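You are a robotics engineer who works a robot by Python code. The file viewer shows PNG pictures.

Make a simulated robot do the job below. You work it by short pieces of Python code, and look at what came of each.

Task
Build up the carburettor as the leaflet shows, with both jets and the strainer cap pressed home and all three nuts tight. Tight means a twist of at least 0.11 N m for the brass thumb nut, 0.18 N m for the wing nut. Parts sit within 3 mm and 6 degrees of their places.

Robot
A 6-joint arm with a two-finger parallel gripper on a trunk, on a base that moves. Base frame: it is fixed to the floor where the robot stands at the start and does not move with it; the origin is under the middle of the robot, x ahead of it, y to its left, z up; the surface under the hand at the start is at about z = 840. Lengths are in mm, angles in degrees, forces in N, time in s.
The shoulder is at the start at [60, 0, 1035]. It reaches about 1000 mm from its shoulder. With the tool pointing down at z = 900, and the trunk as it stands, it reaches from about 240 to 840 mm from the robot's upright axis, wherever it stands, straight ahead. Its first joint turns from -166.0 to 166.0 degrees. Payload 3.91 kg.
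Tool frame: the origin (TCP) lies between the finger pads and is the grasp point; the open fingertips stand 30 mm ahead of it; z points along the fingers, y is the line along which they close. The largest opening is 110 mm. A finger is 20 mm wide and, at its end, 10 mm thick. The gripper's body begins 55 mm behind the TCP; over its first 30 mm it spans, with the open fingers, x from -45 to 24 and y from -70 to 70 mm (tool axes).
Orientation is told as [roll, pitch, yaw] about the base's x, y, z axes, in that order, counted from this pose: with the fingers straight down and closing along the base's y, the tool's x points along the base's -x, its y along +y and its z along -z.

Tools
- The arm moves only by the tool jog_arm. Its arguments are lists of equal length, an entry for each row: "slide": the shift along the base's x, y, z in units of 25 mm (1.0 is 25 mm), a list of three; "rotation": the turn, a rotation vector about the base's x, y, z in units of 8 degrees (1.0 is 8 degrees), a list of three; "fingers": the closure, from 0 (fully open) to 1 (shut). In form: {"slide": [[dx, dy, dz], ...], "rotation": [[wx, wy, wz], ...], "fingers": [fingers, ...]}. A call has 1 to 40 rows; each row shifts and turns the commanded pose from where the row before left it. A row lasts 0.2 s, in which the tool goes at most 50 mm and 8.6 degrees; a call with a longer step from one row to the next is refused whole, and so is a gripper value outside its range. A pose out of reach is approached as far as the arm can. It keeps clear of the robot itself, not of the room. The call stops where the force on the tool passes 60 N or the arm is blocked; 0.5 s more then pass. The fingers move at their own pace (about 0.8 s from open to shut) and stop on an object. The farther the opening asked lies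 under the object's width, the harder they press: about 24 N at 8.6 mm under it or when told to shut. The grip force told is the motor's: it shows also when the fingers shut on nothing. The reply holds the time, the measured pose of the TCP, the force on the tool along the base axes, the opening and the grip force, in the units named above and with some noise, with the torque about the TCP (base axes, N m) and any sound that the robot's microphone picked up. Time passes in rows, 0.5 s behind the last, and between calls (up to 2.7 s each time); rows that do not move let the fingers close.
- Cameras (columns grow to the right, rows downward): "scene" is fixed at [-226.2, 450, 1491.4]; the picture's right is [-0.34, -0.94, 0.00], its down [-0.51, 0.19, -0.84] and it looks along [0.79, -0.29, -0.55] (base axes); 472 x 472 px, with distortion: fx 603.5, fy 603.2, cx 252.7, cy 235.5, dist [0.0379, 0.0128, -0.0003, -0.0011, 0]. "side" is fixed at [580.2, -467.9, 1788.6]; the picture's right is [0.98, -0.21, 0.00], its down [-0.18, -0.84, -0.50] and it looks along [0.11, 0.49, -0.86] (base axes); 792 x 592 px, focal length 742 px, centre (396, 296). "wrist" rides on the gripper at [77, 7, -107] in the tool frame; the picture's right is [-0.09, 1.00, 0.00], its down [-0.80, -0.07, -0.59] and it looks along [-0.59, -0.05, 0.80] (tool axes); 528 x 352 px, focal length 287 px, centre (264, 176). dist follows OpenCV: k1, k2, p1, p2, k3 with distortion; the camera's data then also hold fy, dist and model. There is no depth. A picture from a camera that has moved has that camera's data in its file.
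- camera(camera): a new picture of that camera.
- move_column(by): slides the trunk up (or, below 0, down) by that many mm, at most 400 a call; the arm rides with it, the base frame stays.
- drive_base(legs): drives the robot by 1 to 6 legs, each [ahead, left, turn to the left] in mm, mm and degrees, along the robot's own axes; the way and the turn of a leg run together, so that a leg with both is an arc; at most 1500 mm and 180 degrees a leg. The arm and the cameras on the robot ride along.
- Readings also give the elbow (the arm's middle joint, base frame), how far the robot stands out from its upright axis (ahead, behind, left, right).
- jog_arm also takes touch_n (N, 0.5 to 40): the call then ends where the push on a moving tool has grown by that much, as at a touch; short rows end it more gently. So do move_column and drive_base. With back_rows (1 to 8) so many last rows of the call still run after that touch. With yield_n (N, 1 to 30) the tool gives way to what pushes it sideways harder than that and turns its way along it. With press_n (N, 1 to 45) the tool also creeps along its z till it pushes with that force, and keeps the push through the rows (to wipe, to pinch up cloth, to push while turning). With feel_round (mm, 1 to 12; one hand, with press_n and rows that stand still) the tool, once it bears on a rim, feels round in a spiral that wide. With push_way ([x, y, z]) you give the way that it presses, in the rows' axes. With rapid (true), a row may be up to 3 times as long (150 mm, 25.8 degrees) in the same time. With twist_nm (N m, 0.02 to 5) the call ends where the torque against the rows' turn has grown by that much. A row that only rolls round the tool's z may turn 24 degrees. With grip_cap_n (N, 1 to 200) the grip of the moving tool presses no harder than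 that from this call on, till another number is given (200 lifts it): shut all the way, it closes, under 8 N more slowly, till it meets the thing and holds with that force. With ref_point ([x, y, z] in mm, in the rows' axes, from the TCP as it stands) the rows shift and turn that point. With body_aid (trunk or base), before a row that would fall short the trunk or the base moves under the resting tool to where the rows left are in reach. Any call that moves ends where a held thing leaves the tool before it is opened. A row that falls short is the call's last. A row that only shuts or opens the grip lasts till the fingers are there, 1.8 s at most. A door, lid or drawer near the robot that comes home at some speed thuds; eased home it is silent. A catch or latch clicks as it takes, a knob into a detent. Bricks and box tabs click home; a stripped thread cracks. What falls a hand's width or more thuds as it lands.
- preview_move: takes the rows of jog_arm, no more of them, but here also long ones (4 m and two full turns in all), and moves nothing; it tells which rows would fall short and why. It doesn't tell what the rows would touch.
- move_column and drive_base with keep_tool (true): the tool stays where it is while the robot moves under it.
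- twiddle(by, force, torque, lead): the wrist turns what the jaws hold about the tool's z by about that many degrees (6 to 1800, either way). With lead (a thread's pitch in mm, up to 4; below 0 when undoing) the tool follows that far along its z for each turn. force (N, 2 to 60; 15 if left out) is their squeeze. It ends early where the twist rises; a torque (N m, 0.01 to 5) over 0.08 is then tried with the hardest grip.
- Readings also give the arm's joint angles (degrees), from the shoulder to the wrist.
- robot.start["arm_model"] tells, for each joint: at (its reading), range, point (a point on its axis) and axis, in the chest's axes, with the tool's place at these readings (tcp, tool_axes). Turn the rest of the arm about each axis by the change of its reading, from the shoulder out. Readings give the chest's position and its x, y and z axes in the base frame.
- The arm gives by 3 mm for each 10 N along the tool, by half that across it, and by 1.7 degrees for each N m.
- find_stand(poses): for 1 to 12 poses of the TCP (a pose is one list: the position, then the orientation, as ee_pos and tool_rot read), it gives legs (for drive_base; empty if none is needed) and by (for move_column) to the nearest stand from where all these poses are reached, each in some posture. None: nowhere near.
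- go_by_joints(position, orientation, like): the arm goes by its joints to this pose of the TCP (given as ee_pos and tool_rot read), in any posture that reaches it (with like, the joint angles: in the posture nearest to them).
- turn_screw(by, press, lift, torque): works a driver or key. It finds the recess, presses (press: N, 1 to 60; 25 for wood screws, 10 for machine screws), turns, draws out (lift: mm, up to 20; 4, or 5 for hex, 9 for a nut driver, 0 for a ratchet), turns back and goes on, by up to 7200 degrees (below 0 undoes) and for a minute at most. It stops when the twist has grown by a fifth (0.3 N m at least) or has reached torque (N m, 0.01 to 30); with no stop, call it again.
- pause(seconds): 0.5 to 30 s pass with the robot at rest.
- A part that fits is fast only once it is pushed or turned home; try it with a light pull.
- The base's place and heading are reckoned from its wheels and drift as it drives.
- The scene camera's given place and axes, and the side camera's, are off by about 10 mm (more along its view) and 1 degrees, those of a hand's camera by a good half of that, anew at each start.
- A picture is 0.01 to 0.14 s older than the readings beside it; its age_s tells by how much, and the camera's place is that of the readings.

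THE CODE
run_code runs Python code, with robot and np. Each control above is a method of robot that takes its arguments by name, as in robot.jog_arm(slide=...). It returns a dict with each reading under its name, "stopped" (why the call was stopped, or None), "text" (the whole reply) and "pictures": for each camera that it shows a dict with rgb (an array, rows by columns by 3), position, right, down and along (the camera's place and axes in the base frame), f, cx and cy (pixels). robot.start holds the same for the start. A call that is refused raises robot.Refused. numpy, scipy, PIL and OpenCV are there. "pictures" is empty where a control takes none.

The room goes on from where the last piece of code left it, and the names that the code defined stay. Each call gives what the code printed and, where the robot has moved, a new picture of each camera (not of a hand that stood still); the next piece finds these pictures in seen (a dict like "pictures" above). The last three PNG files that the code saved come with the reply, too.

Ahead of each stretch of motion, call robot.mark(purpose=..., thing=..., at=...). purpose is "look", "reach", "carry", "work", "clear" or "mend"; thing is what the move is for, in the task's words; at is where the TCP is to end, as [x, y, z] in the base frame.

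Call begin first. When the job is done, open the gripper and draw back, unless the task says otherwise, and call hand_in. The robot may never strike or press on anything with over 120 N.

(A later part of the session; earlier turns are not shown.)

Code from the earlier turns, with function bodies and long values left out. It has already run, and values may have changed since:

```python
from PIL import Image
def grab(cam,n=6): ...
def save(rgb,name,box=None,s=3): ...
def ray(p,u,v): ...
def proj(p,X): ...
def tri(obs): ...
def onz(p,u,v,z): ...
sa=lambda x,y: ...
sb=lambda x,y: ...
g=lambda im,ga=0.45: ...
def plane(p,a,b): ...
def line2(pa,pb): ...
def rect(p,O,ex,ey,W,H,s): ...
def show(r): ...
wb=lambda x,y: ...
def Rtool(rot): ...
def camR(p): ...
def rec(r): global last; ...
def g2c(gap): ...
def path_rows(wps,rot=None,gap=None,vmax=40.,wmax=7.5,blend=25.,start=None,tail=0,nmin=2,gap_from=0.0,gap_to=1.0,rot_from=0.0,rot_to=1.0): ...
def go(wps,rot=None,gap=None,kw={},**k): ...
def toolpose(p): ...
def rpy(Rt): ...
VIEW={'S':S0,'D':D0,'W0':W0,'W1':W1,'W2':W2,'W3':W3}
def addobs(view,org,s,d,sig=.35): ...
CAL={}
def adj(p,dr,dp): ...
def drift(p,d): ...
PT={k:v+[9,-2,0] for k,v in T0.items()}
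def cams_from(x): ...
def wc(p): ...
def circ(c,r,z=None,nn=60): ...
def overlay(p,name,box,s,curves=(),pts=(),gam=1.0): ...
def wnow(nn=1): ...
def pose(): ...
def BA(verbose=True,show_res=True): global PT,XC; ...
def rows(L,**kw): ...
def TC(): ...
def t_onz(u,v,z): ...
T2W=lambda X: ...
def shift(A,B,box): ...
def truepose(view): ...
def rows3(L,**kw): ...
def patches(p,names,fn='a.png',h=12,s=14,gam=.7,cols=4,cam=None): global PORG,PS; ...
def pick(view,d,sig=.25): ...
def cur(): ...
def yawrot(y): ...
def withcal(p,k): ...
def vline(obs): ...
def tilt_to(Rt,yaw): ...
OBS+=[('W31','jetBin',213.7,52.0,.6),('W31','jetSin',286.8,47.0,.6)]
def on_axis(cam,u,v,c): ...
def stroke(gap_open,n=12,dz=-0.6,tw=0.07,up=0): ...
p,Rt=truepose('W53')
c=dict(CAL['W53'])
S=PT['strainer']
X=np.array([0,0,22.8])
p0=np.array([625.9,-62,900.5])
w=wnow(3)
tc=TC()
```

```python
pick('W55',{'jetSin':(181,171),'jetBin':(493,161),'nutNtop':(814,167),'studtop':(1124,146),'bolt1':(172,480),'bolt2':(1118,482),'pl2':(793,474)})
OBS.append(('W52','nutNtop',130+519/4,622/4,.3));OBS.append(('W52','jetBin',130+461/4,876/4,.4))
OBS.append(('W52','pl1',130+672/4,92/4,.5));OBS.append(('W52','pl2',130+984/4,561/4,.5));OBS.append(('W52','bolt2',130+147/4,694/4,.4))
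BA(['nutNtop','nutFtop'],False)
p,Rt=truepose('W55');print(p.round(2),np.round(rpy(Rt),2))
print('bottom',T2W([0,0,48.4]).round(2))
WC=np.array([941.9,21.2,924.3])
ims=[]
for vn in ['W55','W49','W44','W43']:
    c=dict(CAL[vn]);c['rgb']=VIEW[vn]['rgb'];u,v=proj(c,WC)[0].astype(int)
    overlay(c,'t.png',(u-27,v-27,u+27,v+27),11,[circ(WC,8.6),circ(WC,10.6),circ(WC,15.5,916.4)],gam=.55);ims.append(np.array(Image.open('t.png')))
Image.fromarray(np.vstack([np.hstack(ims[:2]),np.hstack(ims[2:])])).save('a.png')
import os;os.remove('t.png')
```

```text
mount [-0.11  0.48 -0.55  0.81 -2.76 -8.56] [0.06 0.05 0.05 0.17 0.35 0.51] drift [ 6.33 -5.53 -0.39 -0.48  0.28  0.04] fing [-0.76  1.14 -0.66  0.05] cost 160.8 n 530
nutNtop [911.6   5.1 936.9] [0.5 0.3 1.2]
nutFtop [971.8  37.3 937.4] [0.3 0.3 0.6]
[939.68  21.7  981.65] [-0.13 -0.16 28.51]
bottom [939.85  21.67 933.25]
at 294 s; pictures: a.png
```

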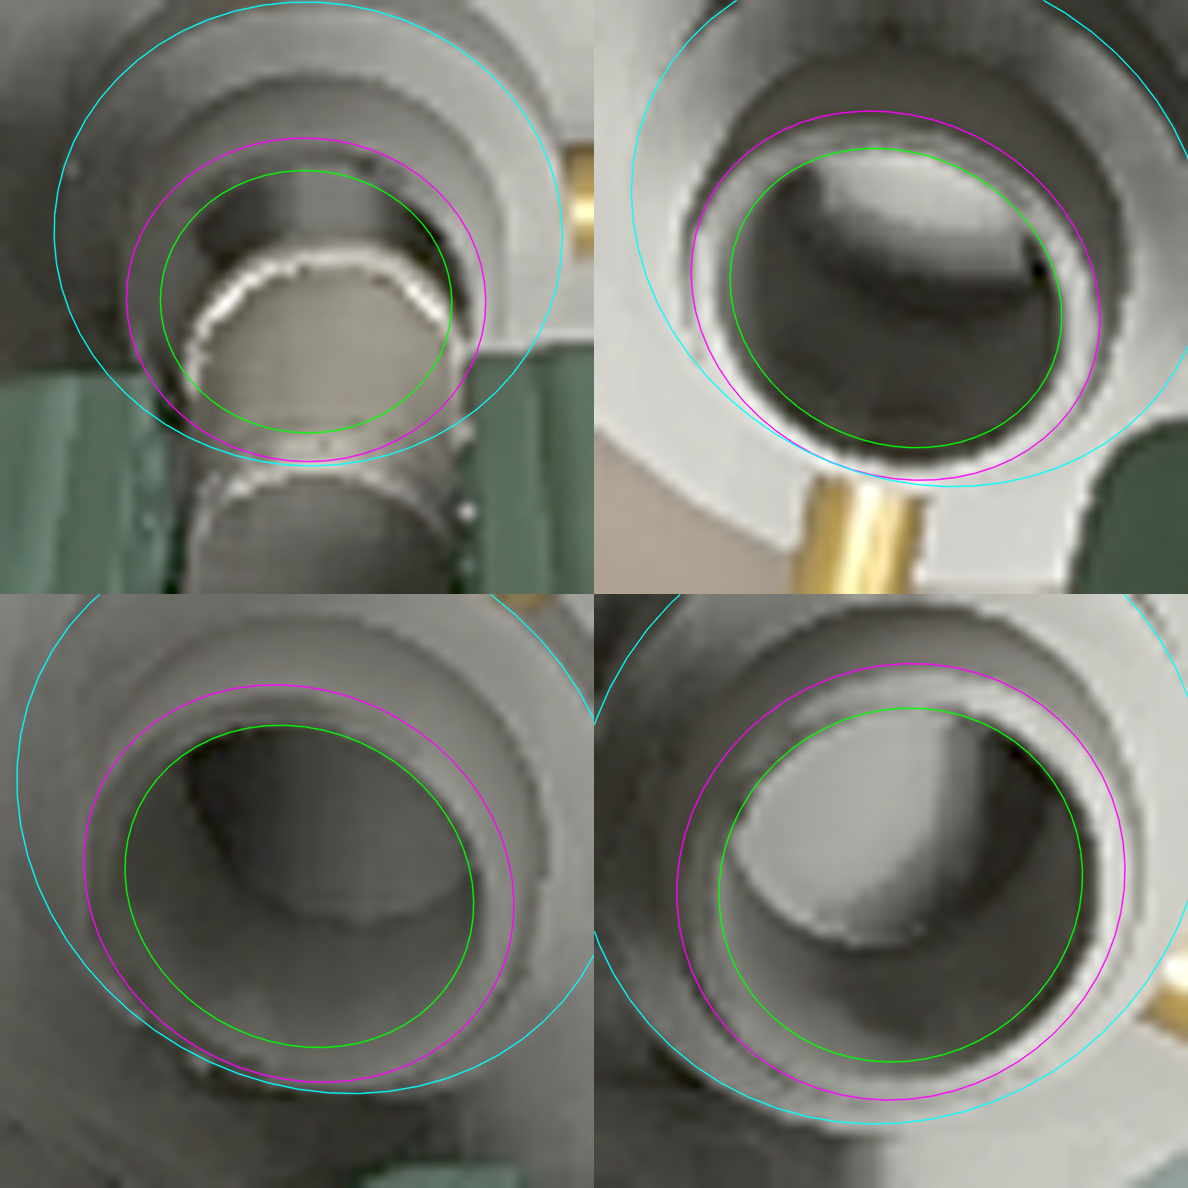

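```python
rv=tilt_to(Rt,28.5)
r=rows3([((2.2,0,-4),rv,None),((0,0,-4),(0,0,0),None),((0,0,-4),(0,0,0),None),((0,0,-4),(0,0,0),None),((0,0,-4),(0,0,0),None),((0,0,-2.5),(0,0,0),None),((0,0,-1.5),(0,0,0),None),((0,0,-1.2),(0,0,0),None),((0,0,-1.0),(0,0,0),None)],touch_n=2.5)
w=wnow(3);VIEW['W56']=w
pose()
patches(w,['jetSin','jetBin','nutNtop','studtop','bolt1','nutFtop','pl2','bolt2'],h=12,s=13,cols=4)
tc=TC();tc['rgb']=w['rgb']
overlay(tc,'b.png',(226,96,296,186),11,[circ(X,7.3),circ([0,0,48.4],7.5)],gam=.6)
```

```text
{'stopped': "stopped in row 8: the force on the tool changed by as much as was asked; the commanded pose now lies on the row's line, as far along as the tool got", 'clock': 295.8, 'ee_pos': [944.7, 20.7, 956.9], 'tool_rot': [-0.1, 0.2, 28.5], 'contact_force': [-0.9, -0.3, 0.0], 'torque': [0.06, 0.06, 0.01], 'finger_gap': 14.5, 'finger_force': 8.7}
    joint angles: [-6.3, 69.7, 0.0, 37.7, 0.0, 72.6, 6.8] | joints allow a turn about the tool's z of: [160.0, -170.0] | stopped in row 8: the force on the tool changed by as much as was asked; the commanded pose now lies on the row's line, as far along as the tool got
   pose [944.13  21.51 957.45] [ 1.000e-02 -1.000e-02  2.844e+01]
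at 296 s; pictures: scene, wrist, side, a.png, b.png
```

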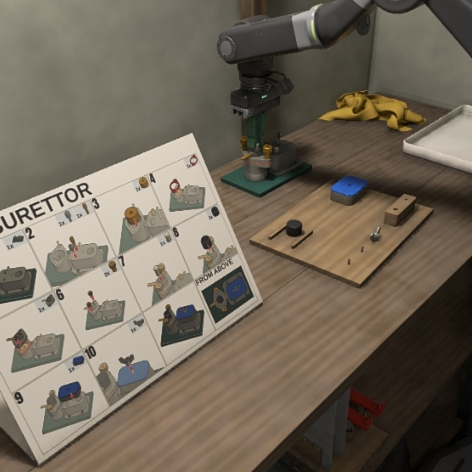

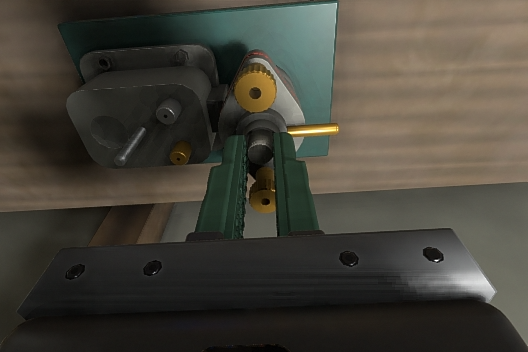

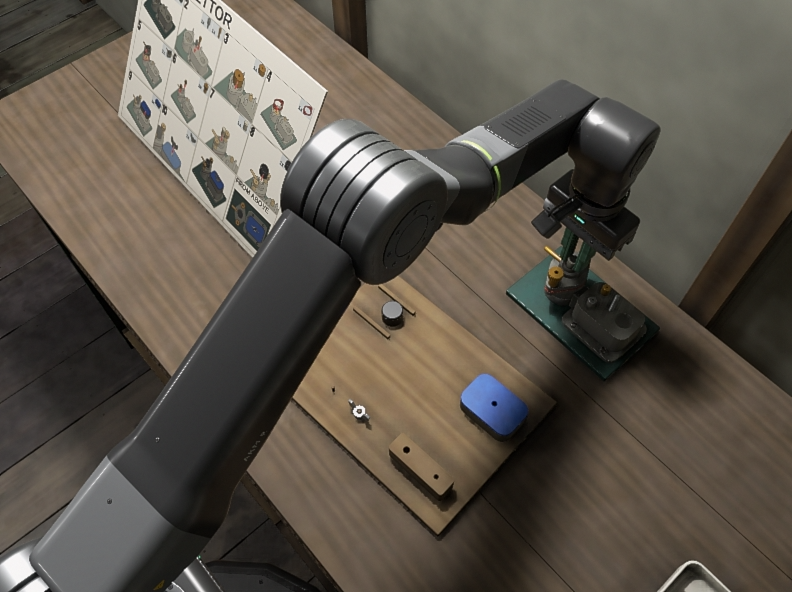

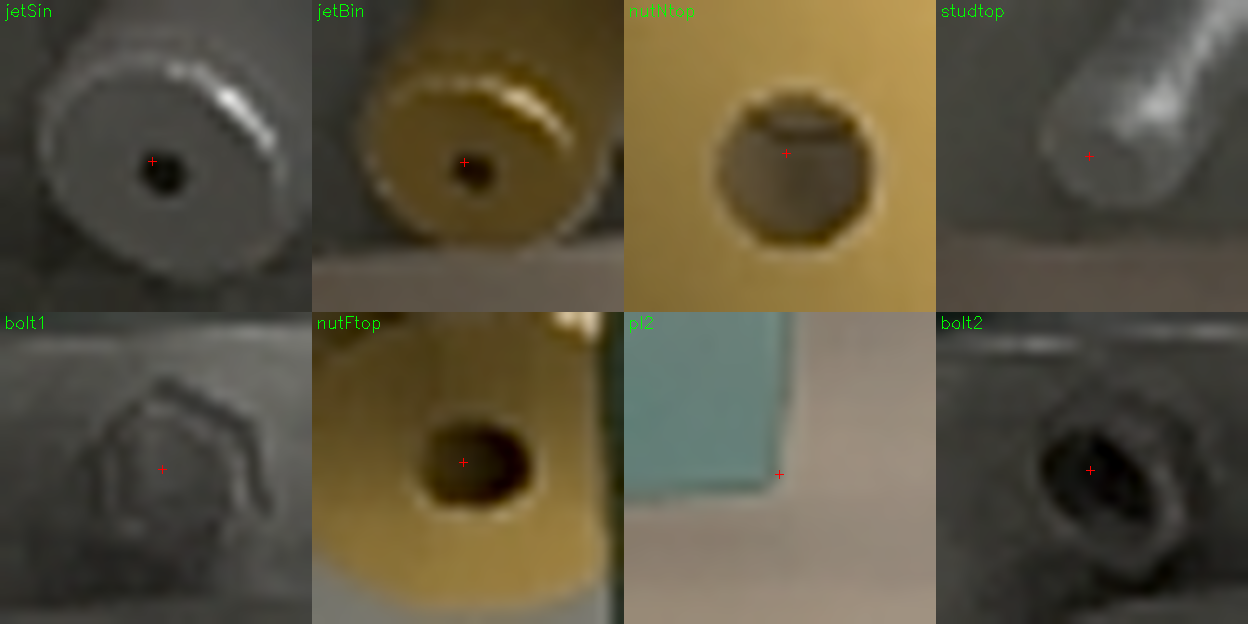

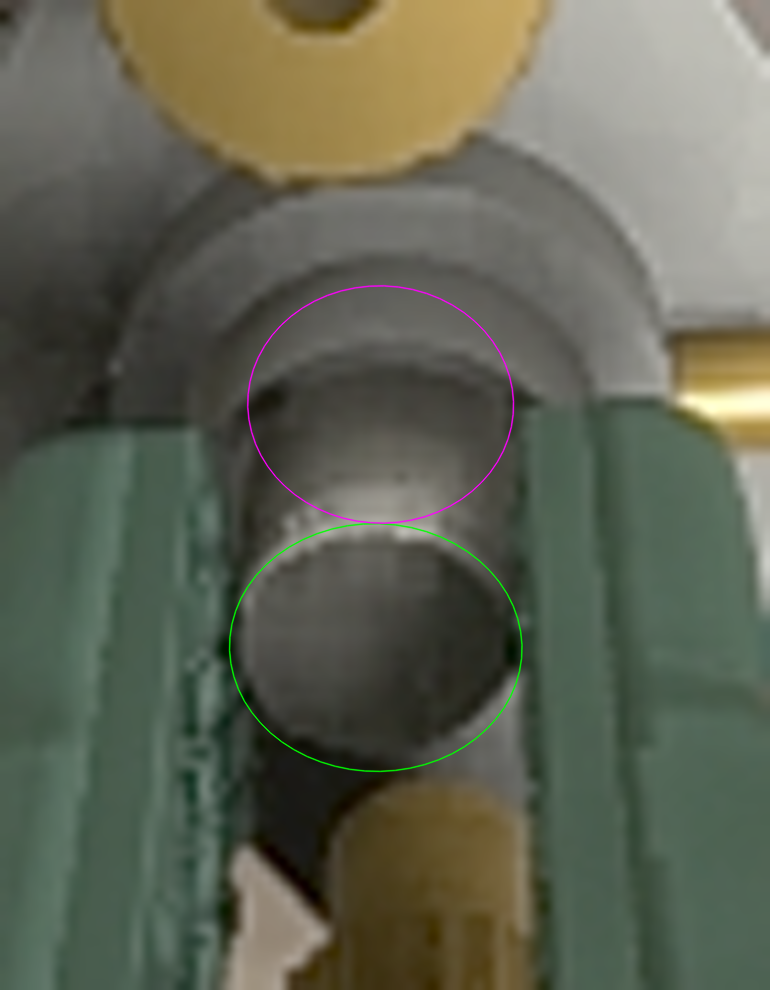

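```python
pick('W56',{'jetSin':(163,174),'jetBin':(473,173),'nutNtop':(796,169),'studtop':(1103,158),'nutFtop':(474,466),'bolt2':(1100,482),'pl2':(777,490)})
BA(['nutNtop','nutFtop','cap'],False)
p,Rt=truepose('W56');print(p.round(2),np.round(rpy(Rt),2))
print('bottom',T2W([0,0,48.4]).round(2))
ims=[]
for vn in ['W45','W50','W51']:
    c=dict(wc(VIEW[vn]));c['rgb']=VIEW[vn]['rgb'];u,v=proj(c,PT['cap'])[0].astype(int);u=max(u,40);v=max(v,40)
    overlay(c,'b.png',(u-40,v-40,u+40,v+40),7,[circ(PT['cap'],14),circ(PT['cap'],14,852)],gam=.55);ims.append(np.array(Image.open('b.png')))
sd=grab('side',8);sc=grab('scene',8)
for cam,pic in ((CAL['D'],sd),(CAL['S'],sc)):
    c=dict(cam);c['rgb']=pic['rgb'];u,v=proj(c,PT['cap'])[0].astype(int)
    overlay(c,'b.png',(u-20,v-16,u+20,v+24),14,[circ(PT['cap'],14),circ(PT['cap'],14,852)],gam=.6);ims.append(np.array(Image.open('b.png')))
ims.append(np.zeros_like(ims[0]))
Image.fromarray(np.vstack([np.hstack(ims[:3]),np.hstack(ims[3:])])).save('b.png')
```

```text
mount [-0.12  0.47 -0.55  0.82 -2.78 -8.58] [0.06 0.05 0.05 0.17 0.35 0.51] drift [ 6.34 -5.48 -0.39 -0.48  0.3   0.04] fing [-0.75  1.15 -0.63  0.04] cost 165.5 n 544
nutNtop [911.6   5.1 937. ] [0.4 0.2 1.1]
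nutFtop [971.8  37.5 937.1] [0.3 0.3 0.5]
cap [691.3  34.7 873.7] [0.3 0.3 0.5]
[943.29  21.56 957.99] [2.000e-02 7.000e-02 2.849e+01]
bottom [943.23  21.55 909.59]
at 296 s; pictures: b.png
```

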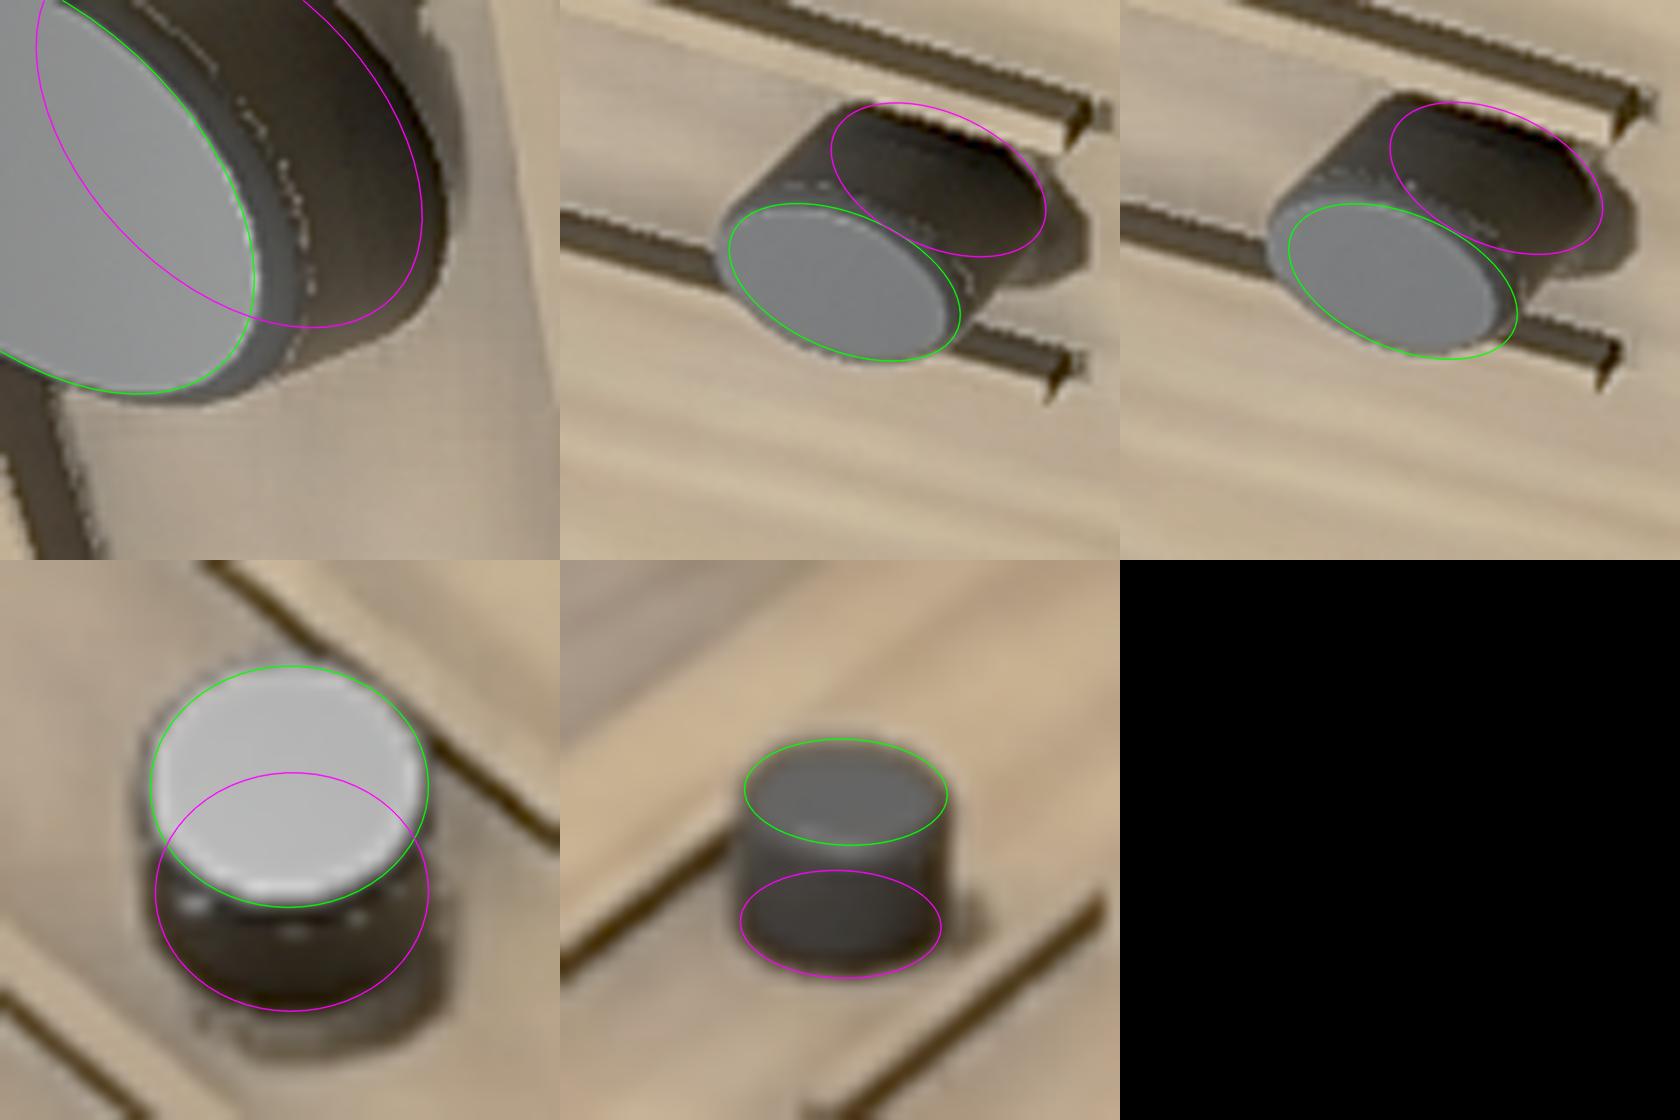

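```python
r=rows([(-1.2,0,-1.0,0,None),(0,0,0,0,None)],touch_n=3)
robot.mark(purpose='clear',thing='strainer',at=[942,21,990])
r=rows([(0,0,0,0,g2c(26))],grip_cap_n=200)
w=wnow(3);VIEW['W57']=w
robot.mark(purpose='reach',thing='strainer cap',at=[691,35,891])
p0=np.array([942,21.5,957])
r=go([[942,21.5,992],[760,31,975],[691.3,34.7,918]],start=p0,rot=[0,0,28.6],gap=46,blend=28,gap_from=.15,gap_to=.7)
w=wnow(3);VIEW['W58']=w
pose()
c=wc(w);c['rgb']=w['rgb']
overlay(c,'a.png',(220,90,300,170),12,[circ(PT['cap'],13.7),circ(PT['cap'],15.5,852)],gam=.55)
save(g(VIEW['W57']['rgb'],.6),'b.png',(216,86,306,186),10)
sd=grab('side',6);save(g(sd['rgb'],.7),'c.png',(535,230,615,310),12)
```

```text
{'stopped': None, 'clock': 296.3, 'ee_pos': [944.5, 20.7, 956.9], 'tool_rot': [-0.2, 0.0, 28.5], 'contact_force': [0.5, 0.4, 1.9], 'torque': [-0.01, 0.01, 0.02], 'finger_gap': 14.5, 'finger_force': 8.8}
    joint angles: [-6.4, 69.6, 0.0, 37.9, -0.1, 72.3, 6.9] | joints allow a turn about the tool's z of: [160.0, -170.0]
{'stopped': None, 'clock': 297.3, 'ee_pos': [941.8, 22.3, 955.6], 'tool_rot': [0.2, 0.3, 28.5], 'contact_force': [-0.5, -0.3, -0.1], 'torque': [0.0, 0.0, 0.04], 'finger_gap': 26.4, 'finger_force': 0.1}
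    mean force: [0.05, 0.33, 0.99] | joint angles: [-6.3, 69.7, 0.0, 37.7, 0.3, 72.8, 6.7] | joints allow a turn about the tool's z of: [160.0, -170.0]
{'stopped': None, 'clock': 299.7, 'ee_pos': [693.7, 33.1, 920.1], 'tool_rot': [-0.5, -0.2, 28.9], 'contact_force': [0.0, -0.8, -0.1], 'torque': [0.02, -0.03, 0.02], 'finger_gap': 46.4, 'finger_force': 0.0}
    joint angles: [-23.4, 52.6, 0.0, 84.6, -0.8, 42.6, 24.1] | joints allow a turn about the tool's z of: [140.0, -190.0]
   pose [693.22  33.07 920.17] [-0.37 -0.35 28.7 ]
at 300 s; pictures: scene, wrist, side, a.png, b.png, c.png
```

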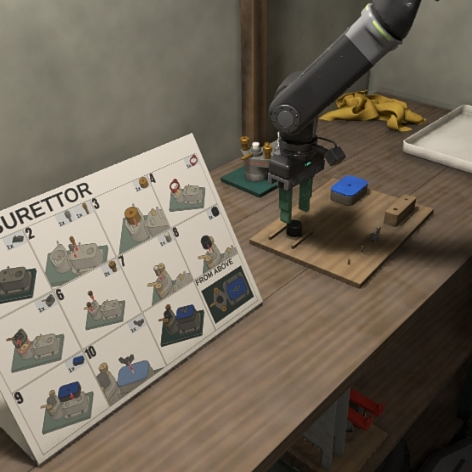

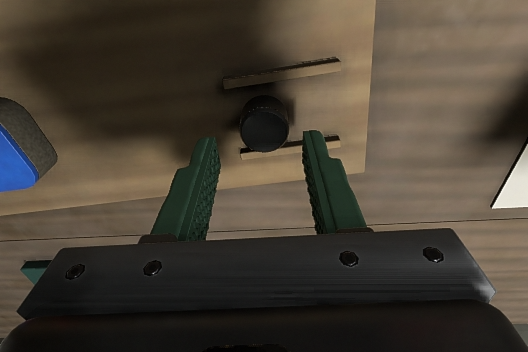

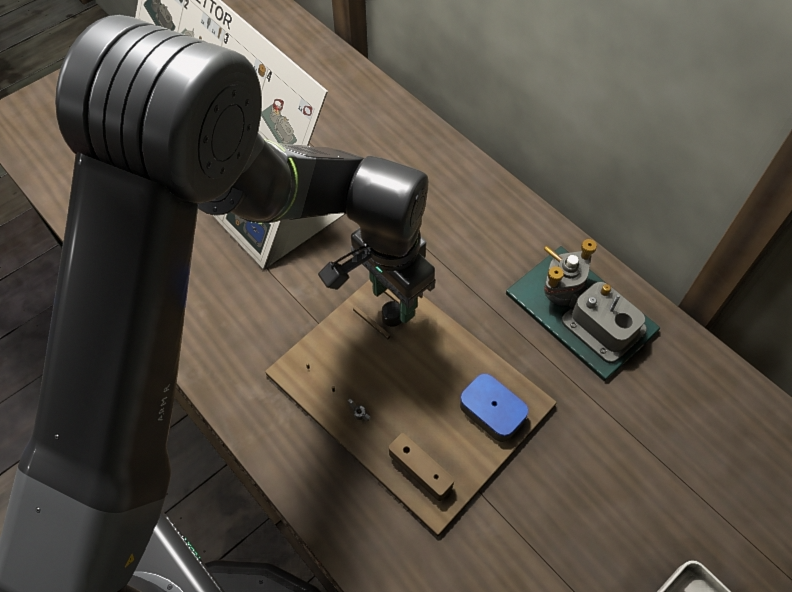

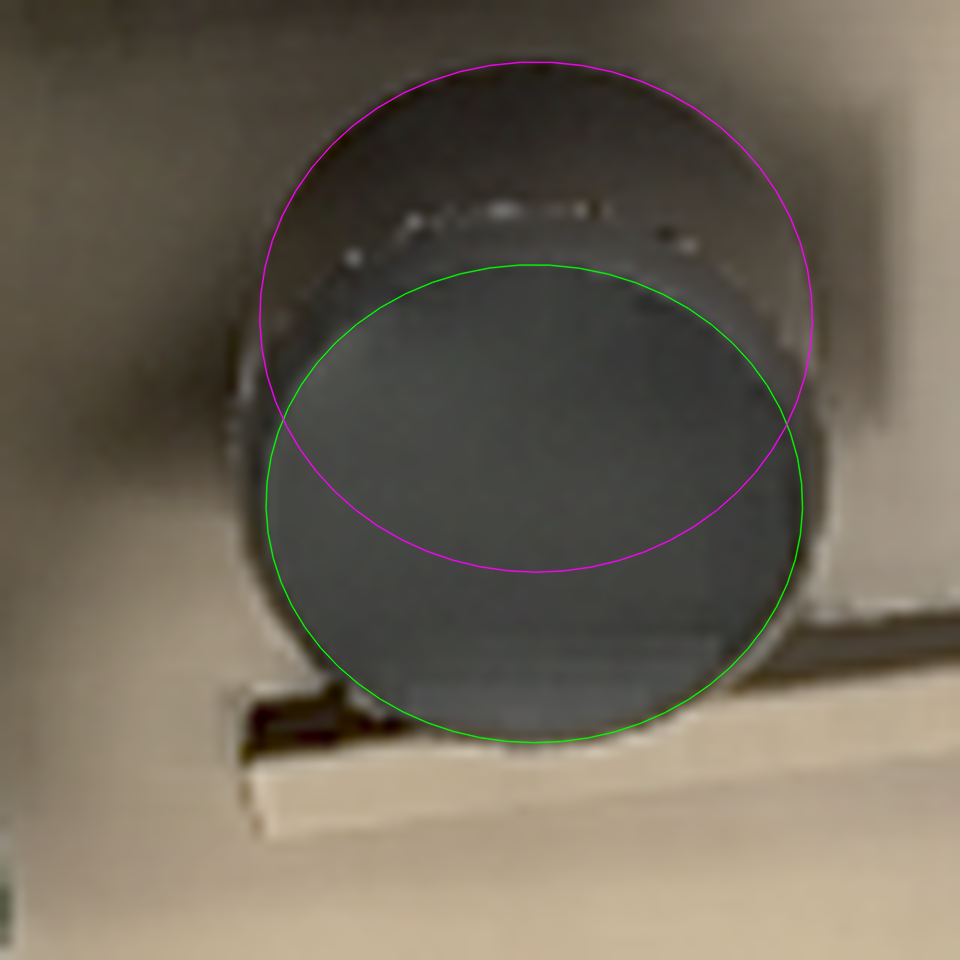

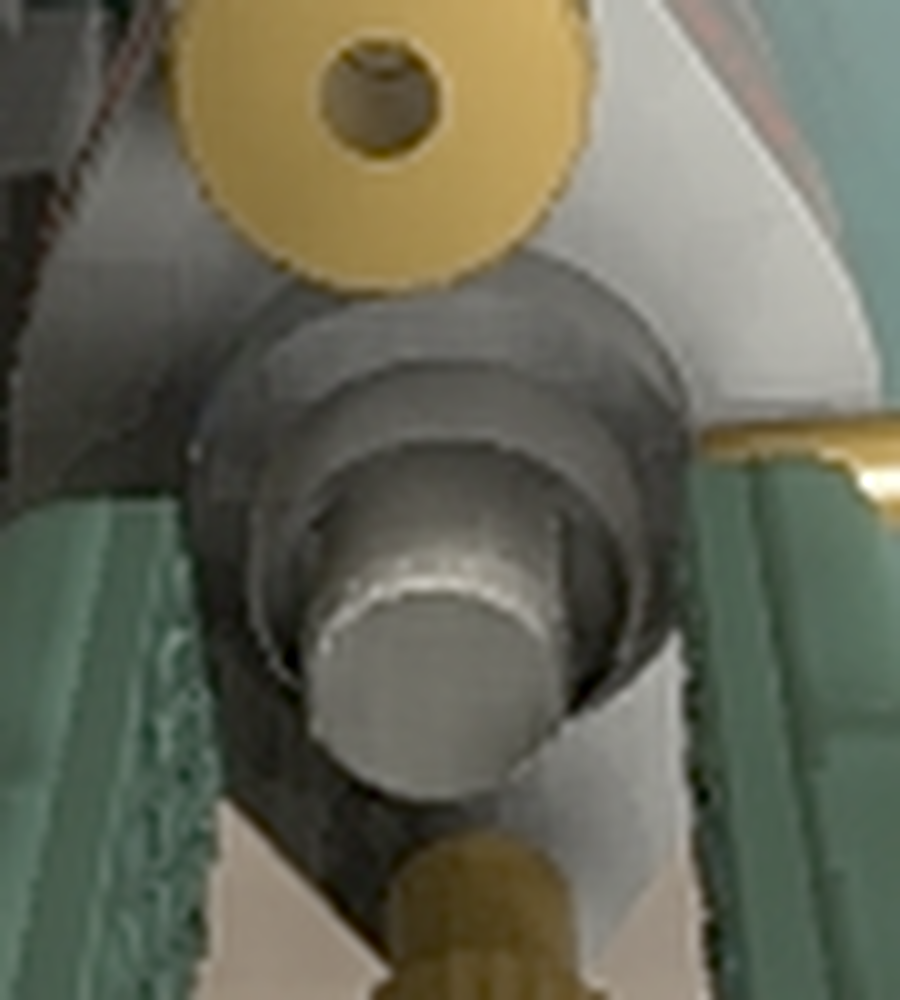

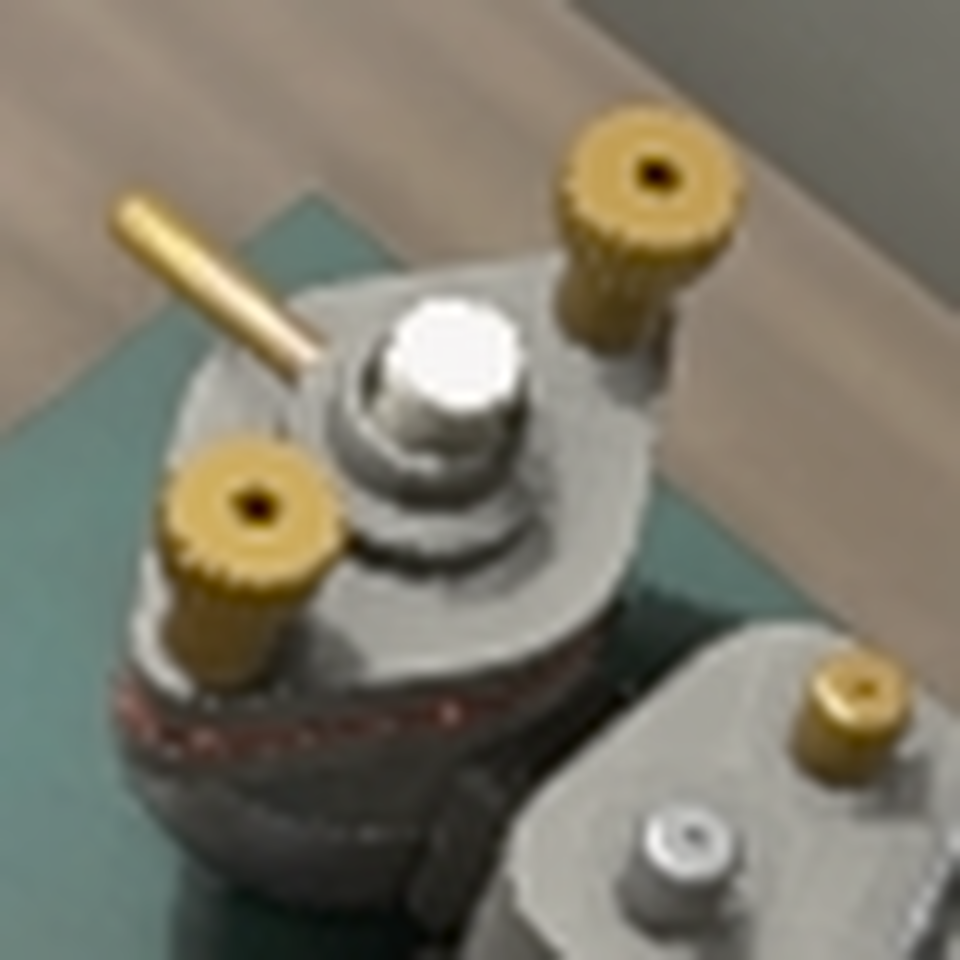

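```python
p,Rt=toolpose(w);print(p,rpy(Rt))
rv=tilt_to(Rt,28.6)*0.9
d=np.array([PT['cap'][0]+0.1,PT['cap'][1]-0.2,890.7])-p;print(d,rv)
r=rows3([((d[0]*.6,d[1]*.6,d[2]*.25),rv,g2c(42)),((d[0]*.4,d[1]*.4,d[2]*.4),(0,0,0),None),((0,0,d[2]*.25),(0,0,0),None),((0,0,d[2]*.1),(0,0,0),None)])
w=wnow(3);VIEW['W59']=w
pose()
tc=TC();tc['rgb']=w['rgb']
overlay(tc,'b.png',(216,106,306,196),10,[circ([0,0,17],13.7),circ([0,0,38.7],15.5)],gam=.5)
```

```text
[692.89749458  33.04923669 920.22376861] [-0.37052151 -0.35292833 28.69908025]
[ -1.52105712   1.41368218 -29.52376861] [ 0.14035132  0.43862772 -0.08814459]
{'stopped': None, 'clock': 300.9, 'ee_pos': [689.8, 36.2, 888.9], 'tool_rot': [-0.1, 0.0, 28.7], 'contact_force': [0.4, -0.8, -0.2], 'torque': [0.04, 0.01, 0.02], 'finger_gap': 42.3, 'finger_force': 0.1}
    joint angles: [-23.7, 56.2, 0.0, 84.1, -0.1, 39.7, 23.9] | joints allow a turn about the tool's z of: [150.0, -190.0]
   pose [690.29  36.39 888.96] [-0.07 -0.07 28.8 ]
at 301 s; pictures: scene, wrist, side, b.png
```

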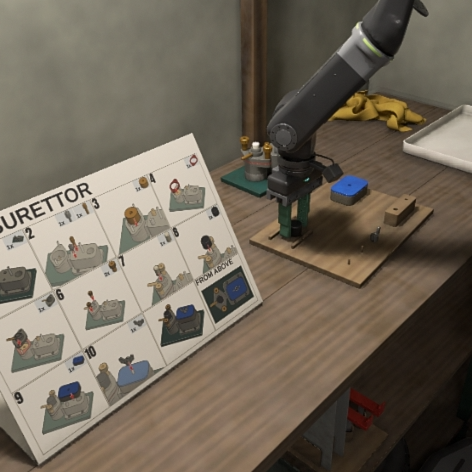

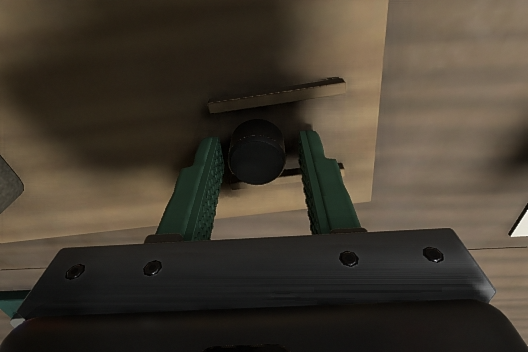

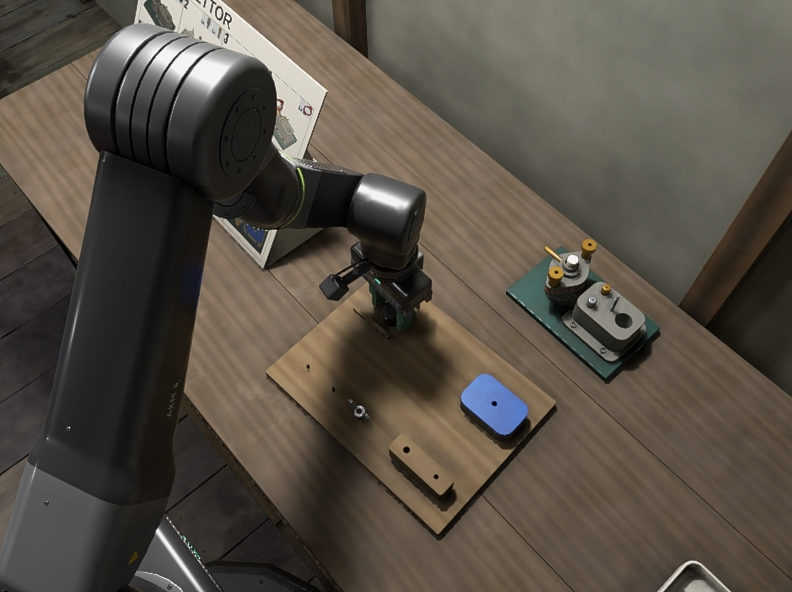

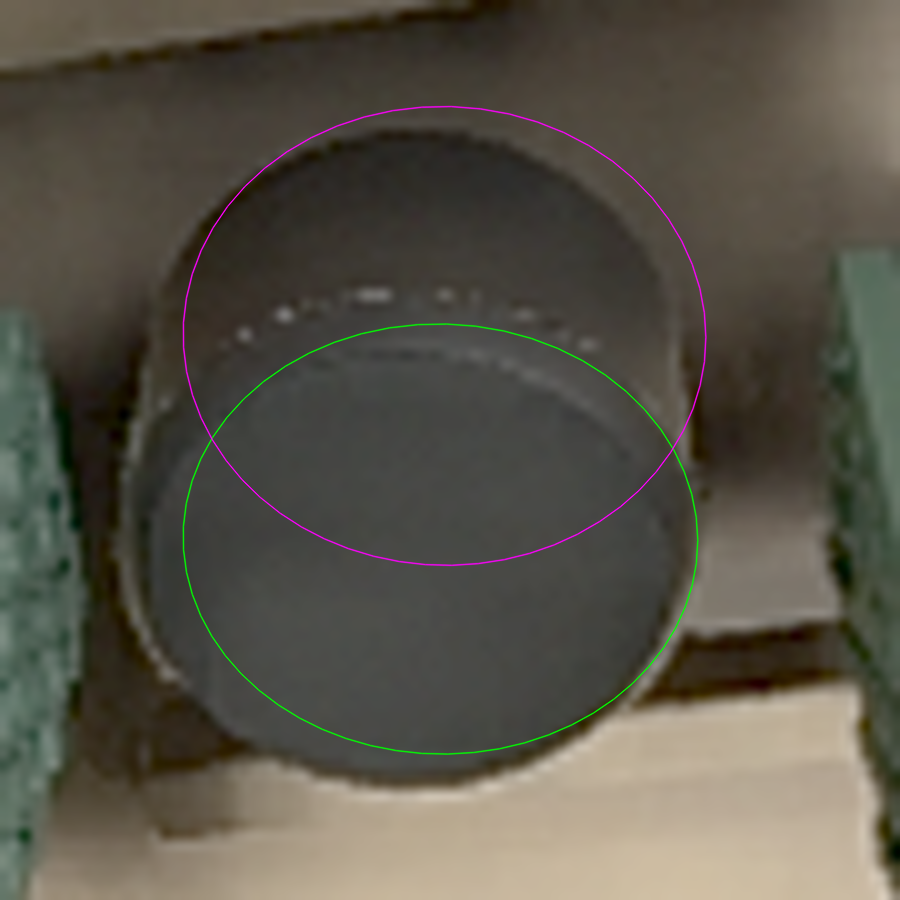

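```python
r=rows([(0.9,-1.6,1.5,0,g2c(38)),(0,0,0,0,1.0)])
w=wnow(3);VIEW['W60']=w
tc=TC();tc['rgb']=w['rgb']
overlay(tc,'c.png',(216,106,306,196),10,[circ([0,0,17],13.7),circ([0,0,38.7],15.5)],gam=.5)
if 27<r['finger_gap']<34:
    robot.mark(purpose='carry',thing='strainer cap',at=[942,21,963])
    p0=np.array([691.3,34.7,890.6])
    r=go([[691.3,34.7,925],[800,29,985],[941.7,21.6,994],[941.7,21.6,980]],start=p0,rot=yawrot(28.6),blend=16,tail=1)
    w=wnow(3);VIEW['W61']=w
    pose()
    patches(w,['jetSin','jetBin','nutNtop','studtop','bolt1','pl1','pl2','bolt2'],h=12,s=13,cols=4)
    tc=TC();tc['rgb']=w['rgb']
    overlay(tc,'b.png',(216,86,306,196),9,[circ([0,0,17],13.7),circ([0,0,38.7],15.5)],gam=.5)
```

```text
{'stopped': None, 'clock': 301.8, 'ee_pos': [689.5, 34.5, 890.0], 'tool_rot': [-0.2, 0.1, 28.7], 'contact_force': [-0.6, 0.3, 0.1], 'torque': [0.04, 0.02, 0.0], 'finger_gap': 29.6, 'finger_force': 23.8}
    joint angles: [-23.6, 56.1, 0.0, 84.2, -0.2, 39.9, 23.8] | joints allow a turn about the tool's z of: [150.0, -190.0]
{'stopped': None, 'clock': 304.8, 'ee_pos': [942.0, 21.6, 977.2], 'tool_rot': [-0.2, 0.1, 28.7], 'contact_force': [-0.1, 0.1, -0.1], 'torque': [0.01, -0.02, 0.03], 'finger_gap': 29.6, 'finger_force': 23.9}
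    joint angles: [-6.5, 68.0, 0.0, 37.7, -0.2, 74.4, 6.6] | joints allow a turn about the tool's z of: [160.0, -180.0]
   pose [941.9   21.72 977.87] [-0.09  0.07 28.75]
at 305 s; pictures: scene, wrist, side, c.png, a.png, b.png
```

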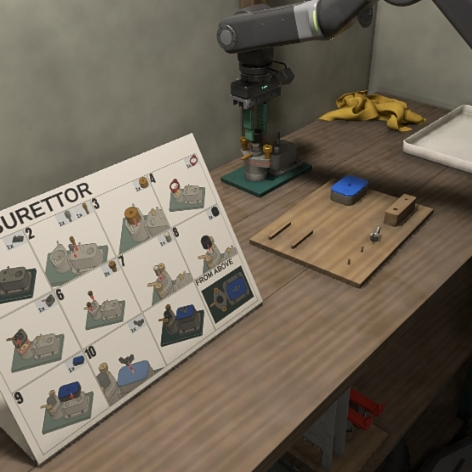

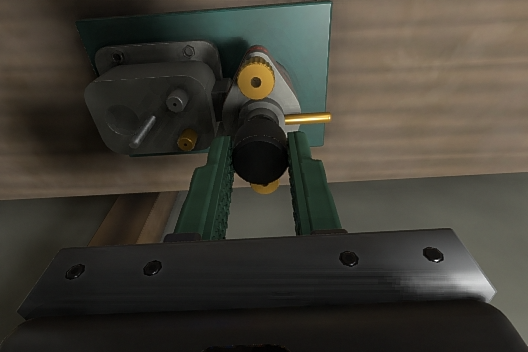

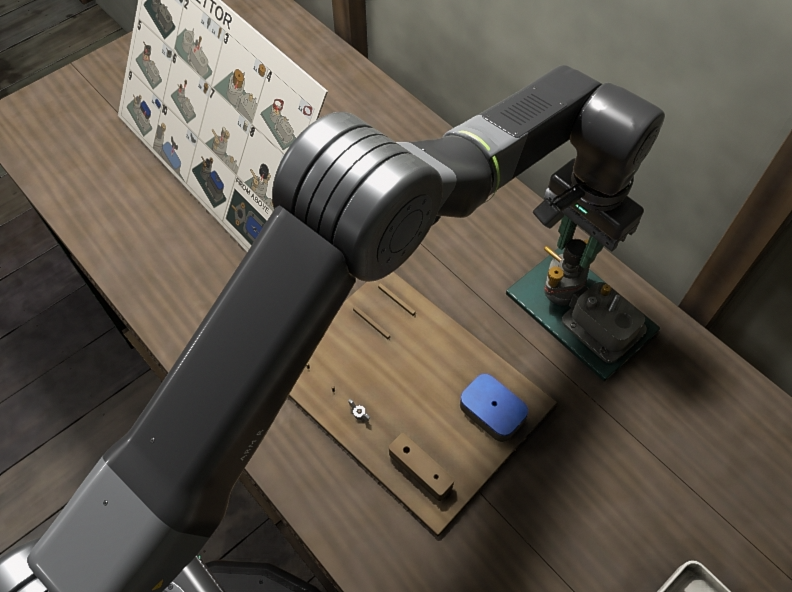

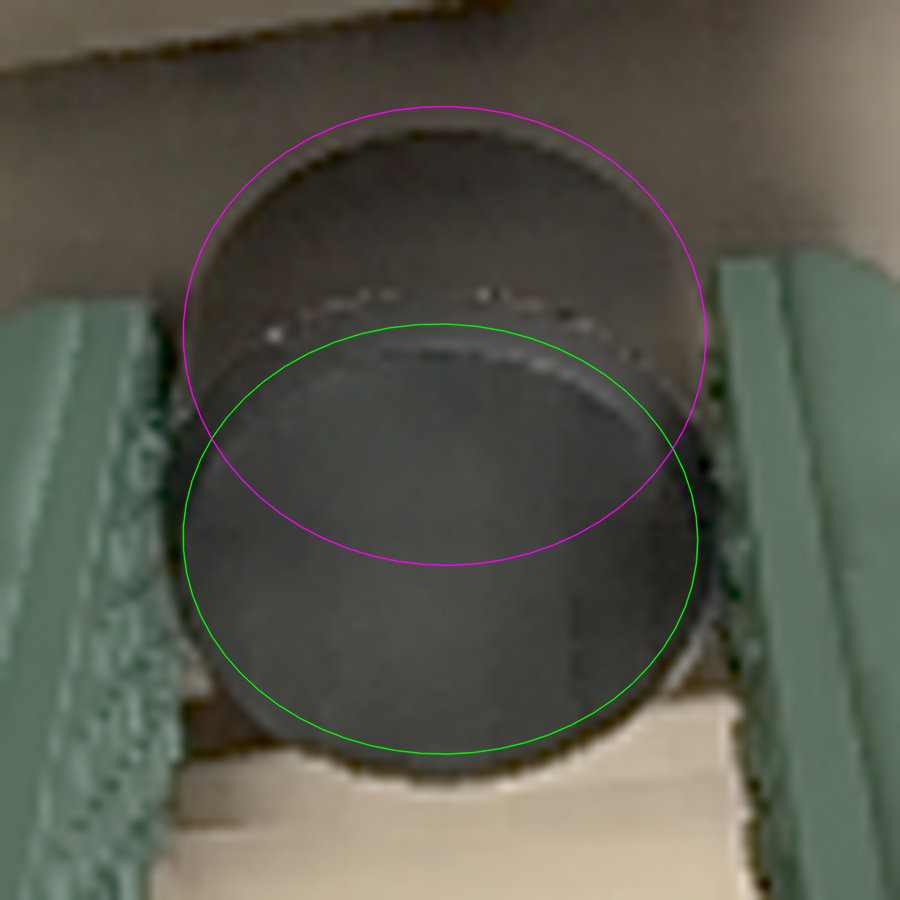

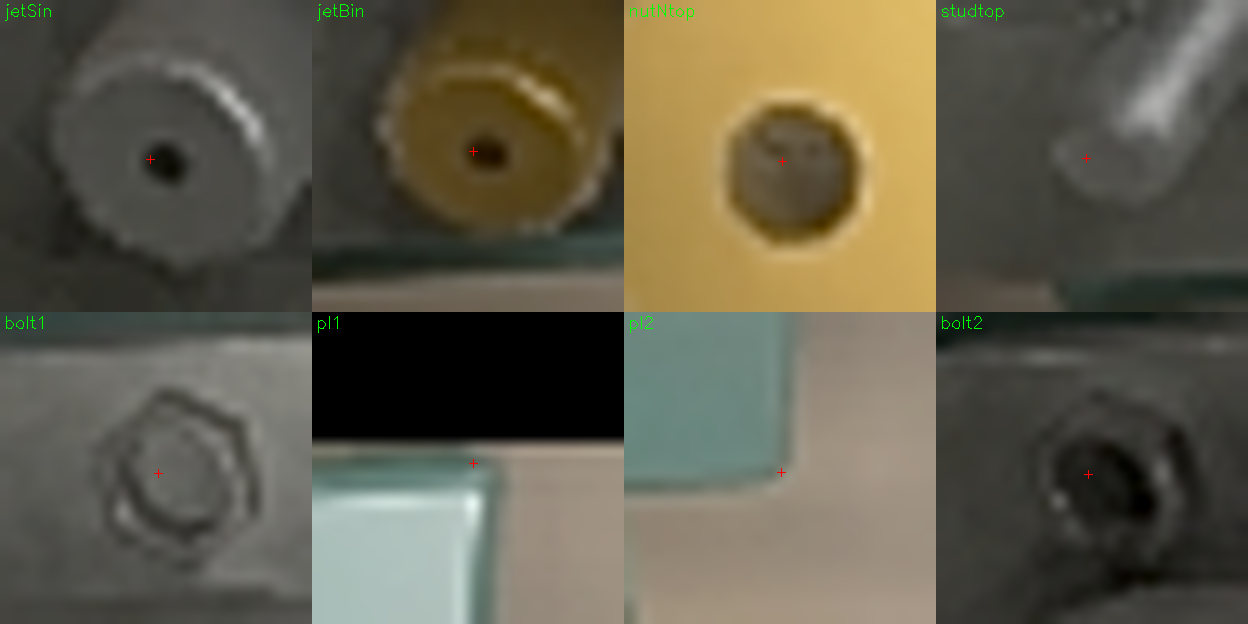

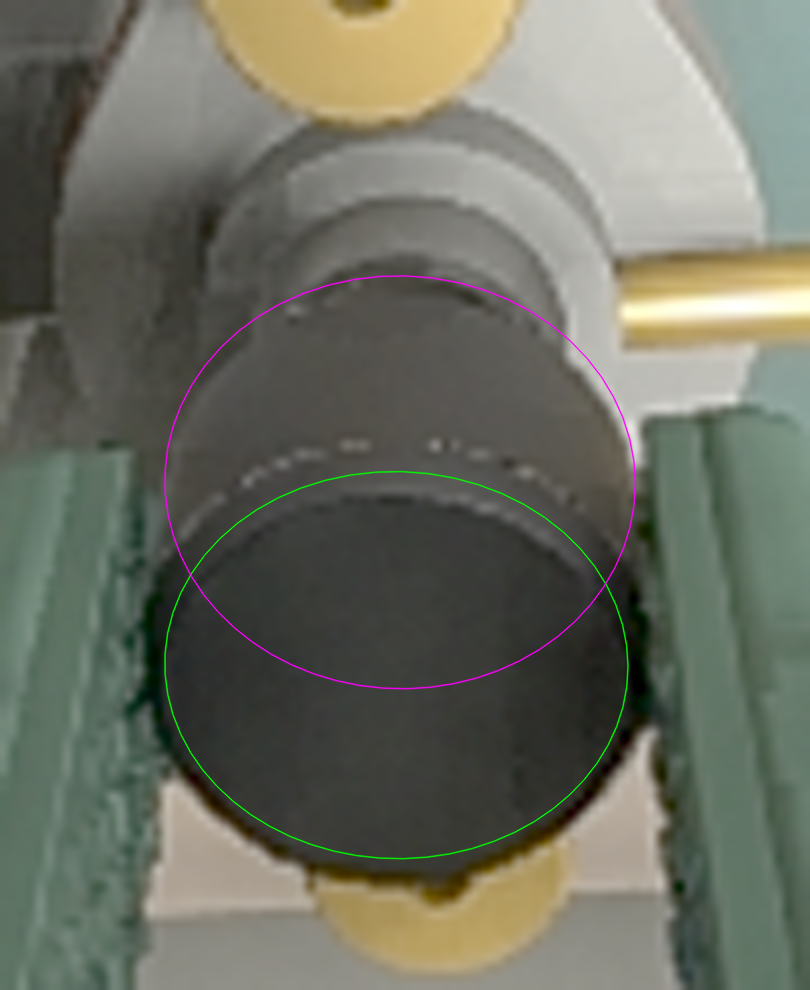

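```python
pick('W61',{'jetSin':(165,163),'jetBin':(487,154),'nutNtop':(793,174),'studtop':(1108,155),'bolt1':(174,482),'bolt2':(1105,480),'pl2':(792,477)})
BA(['nutNtop','nutFtop'],False)
p,Rt=truepose('W61');print(p.round(2),np.round(rpy(Rt),2))
tc=TC();tc['rgb']=VIEW['W60']['rgb']
CX=np.array([-1.4,0.1])
overlay(tc,'b.png',(216,106,306,196),10,[circ([*CX,16.3],13.7),circ([*CX,38.0],15.2),circ([*CX,18.3],15.2)],gam=.5)
print('cap bottom',T2W([*CX,38.0]).round(2))
WC=np.array([941.7,21.6,924.8])
c=dict(CAL['W61']);c['rgb']=VIEW['W61']['rgb']
overlay(c,'a.png',(226,86,296,146),14,[circ(WC,11,916.4),circ(WC,15.3,916.4),circ(WC,11)],gam=.55)
```

```text
mount [-0.11  0.47 -0.56  0.83 -2.77 -8.56] [0.06 0.05 0.05 0.17 0.35 0.51] drift [ 6.31 -5.41 -0.39 -0.49  0.32  0.04] fing [-0.75  1.15 -0.64  0.03] cost 169.4 n 558
nutNtop [911.8   5.1 936.7] [0.4 0.2 1. ]
nutFtop [971.7  37.5 937.1] [0.3 0.3 0.5]
[941.62  21.17 978.72] [-0.16  0.09 28.76]
cap bottom [942.79  21.81 940.72]
at 305 s; pictures: b.png, a.png
```

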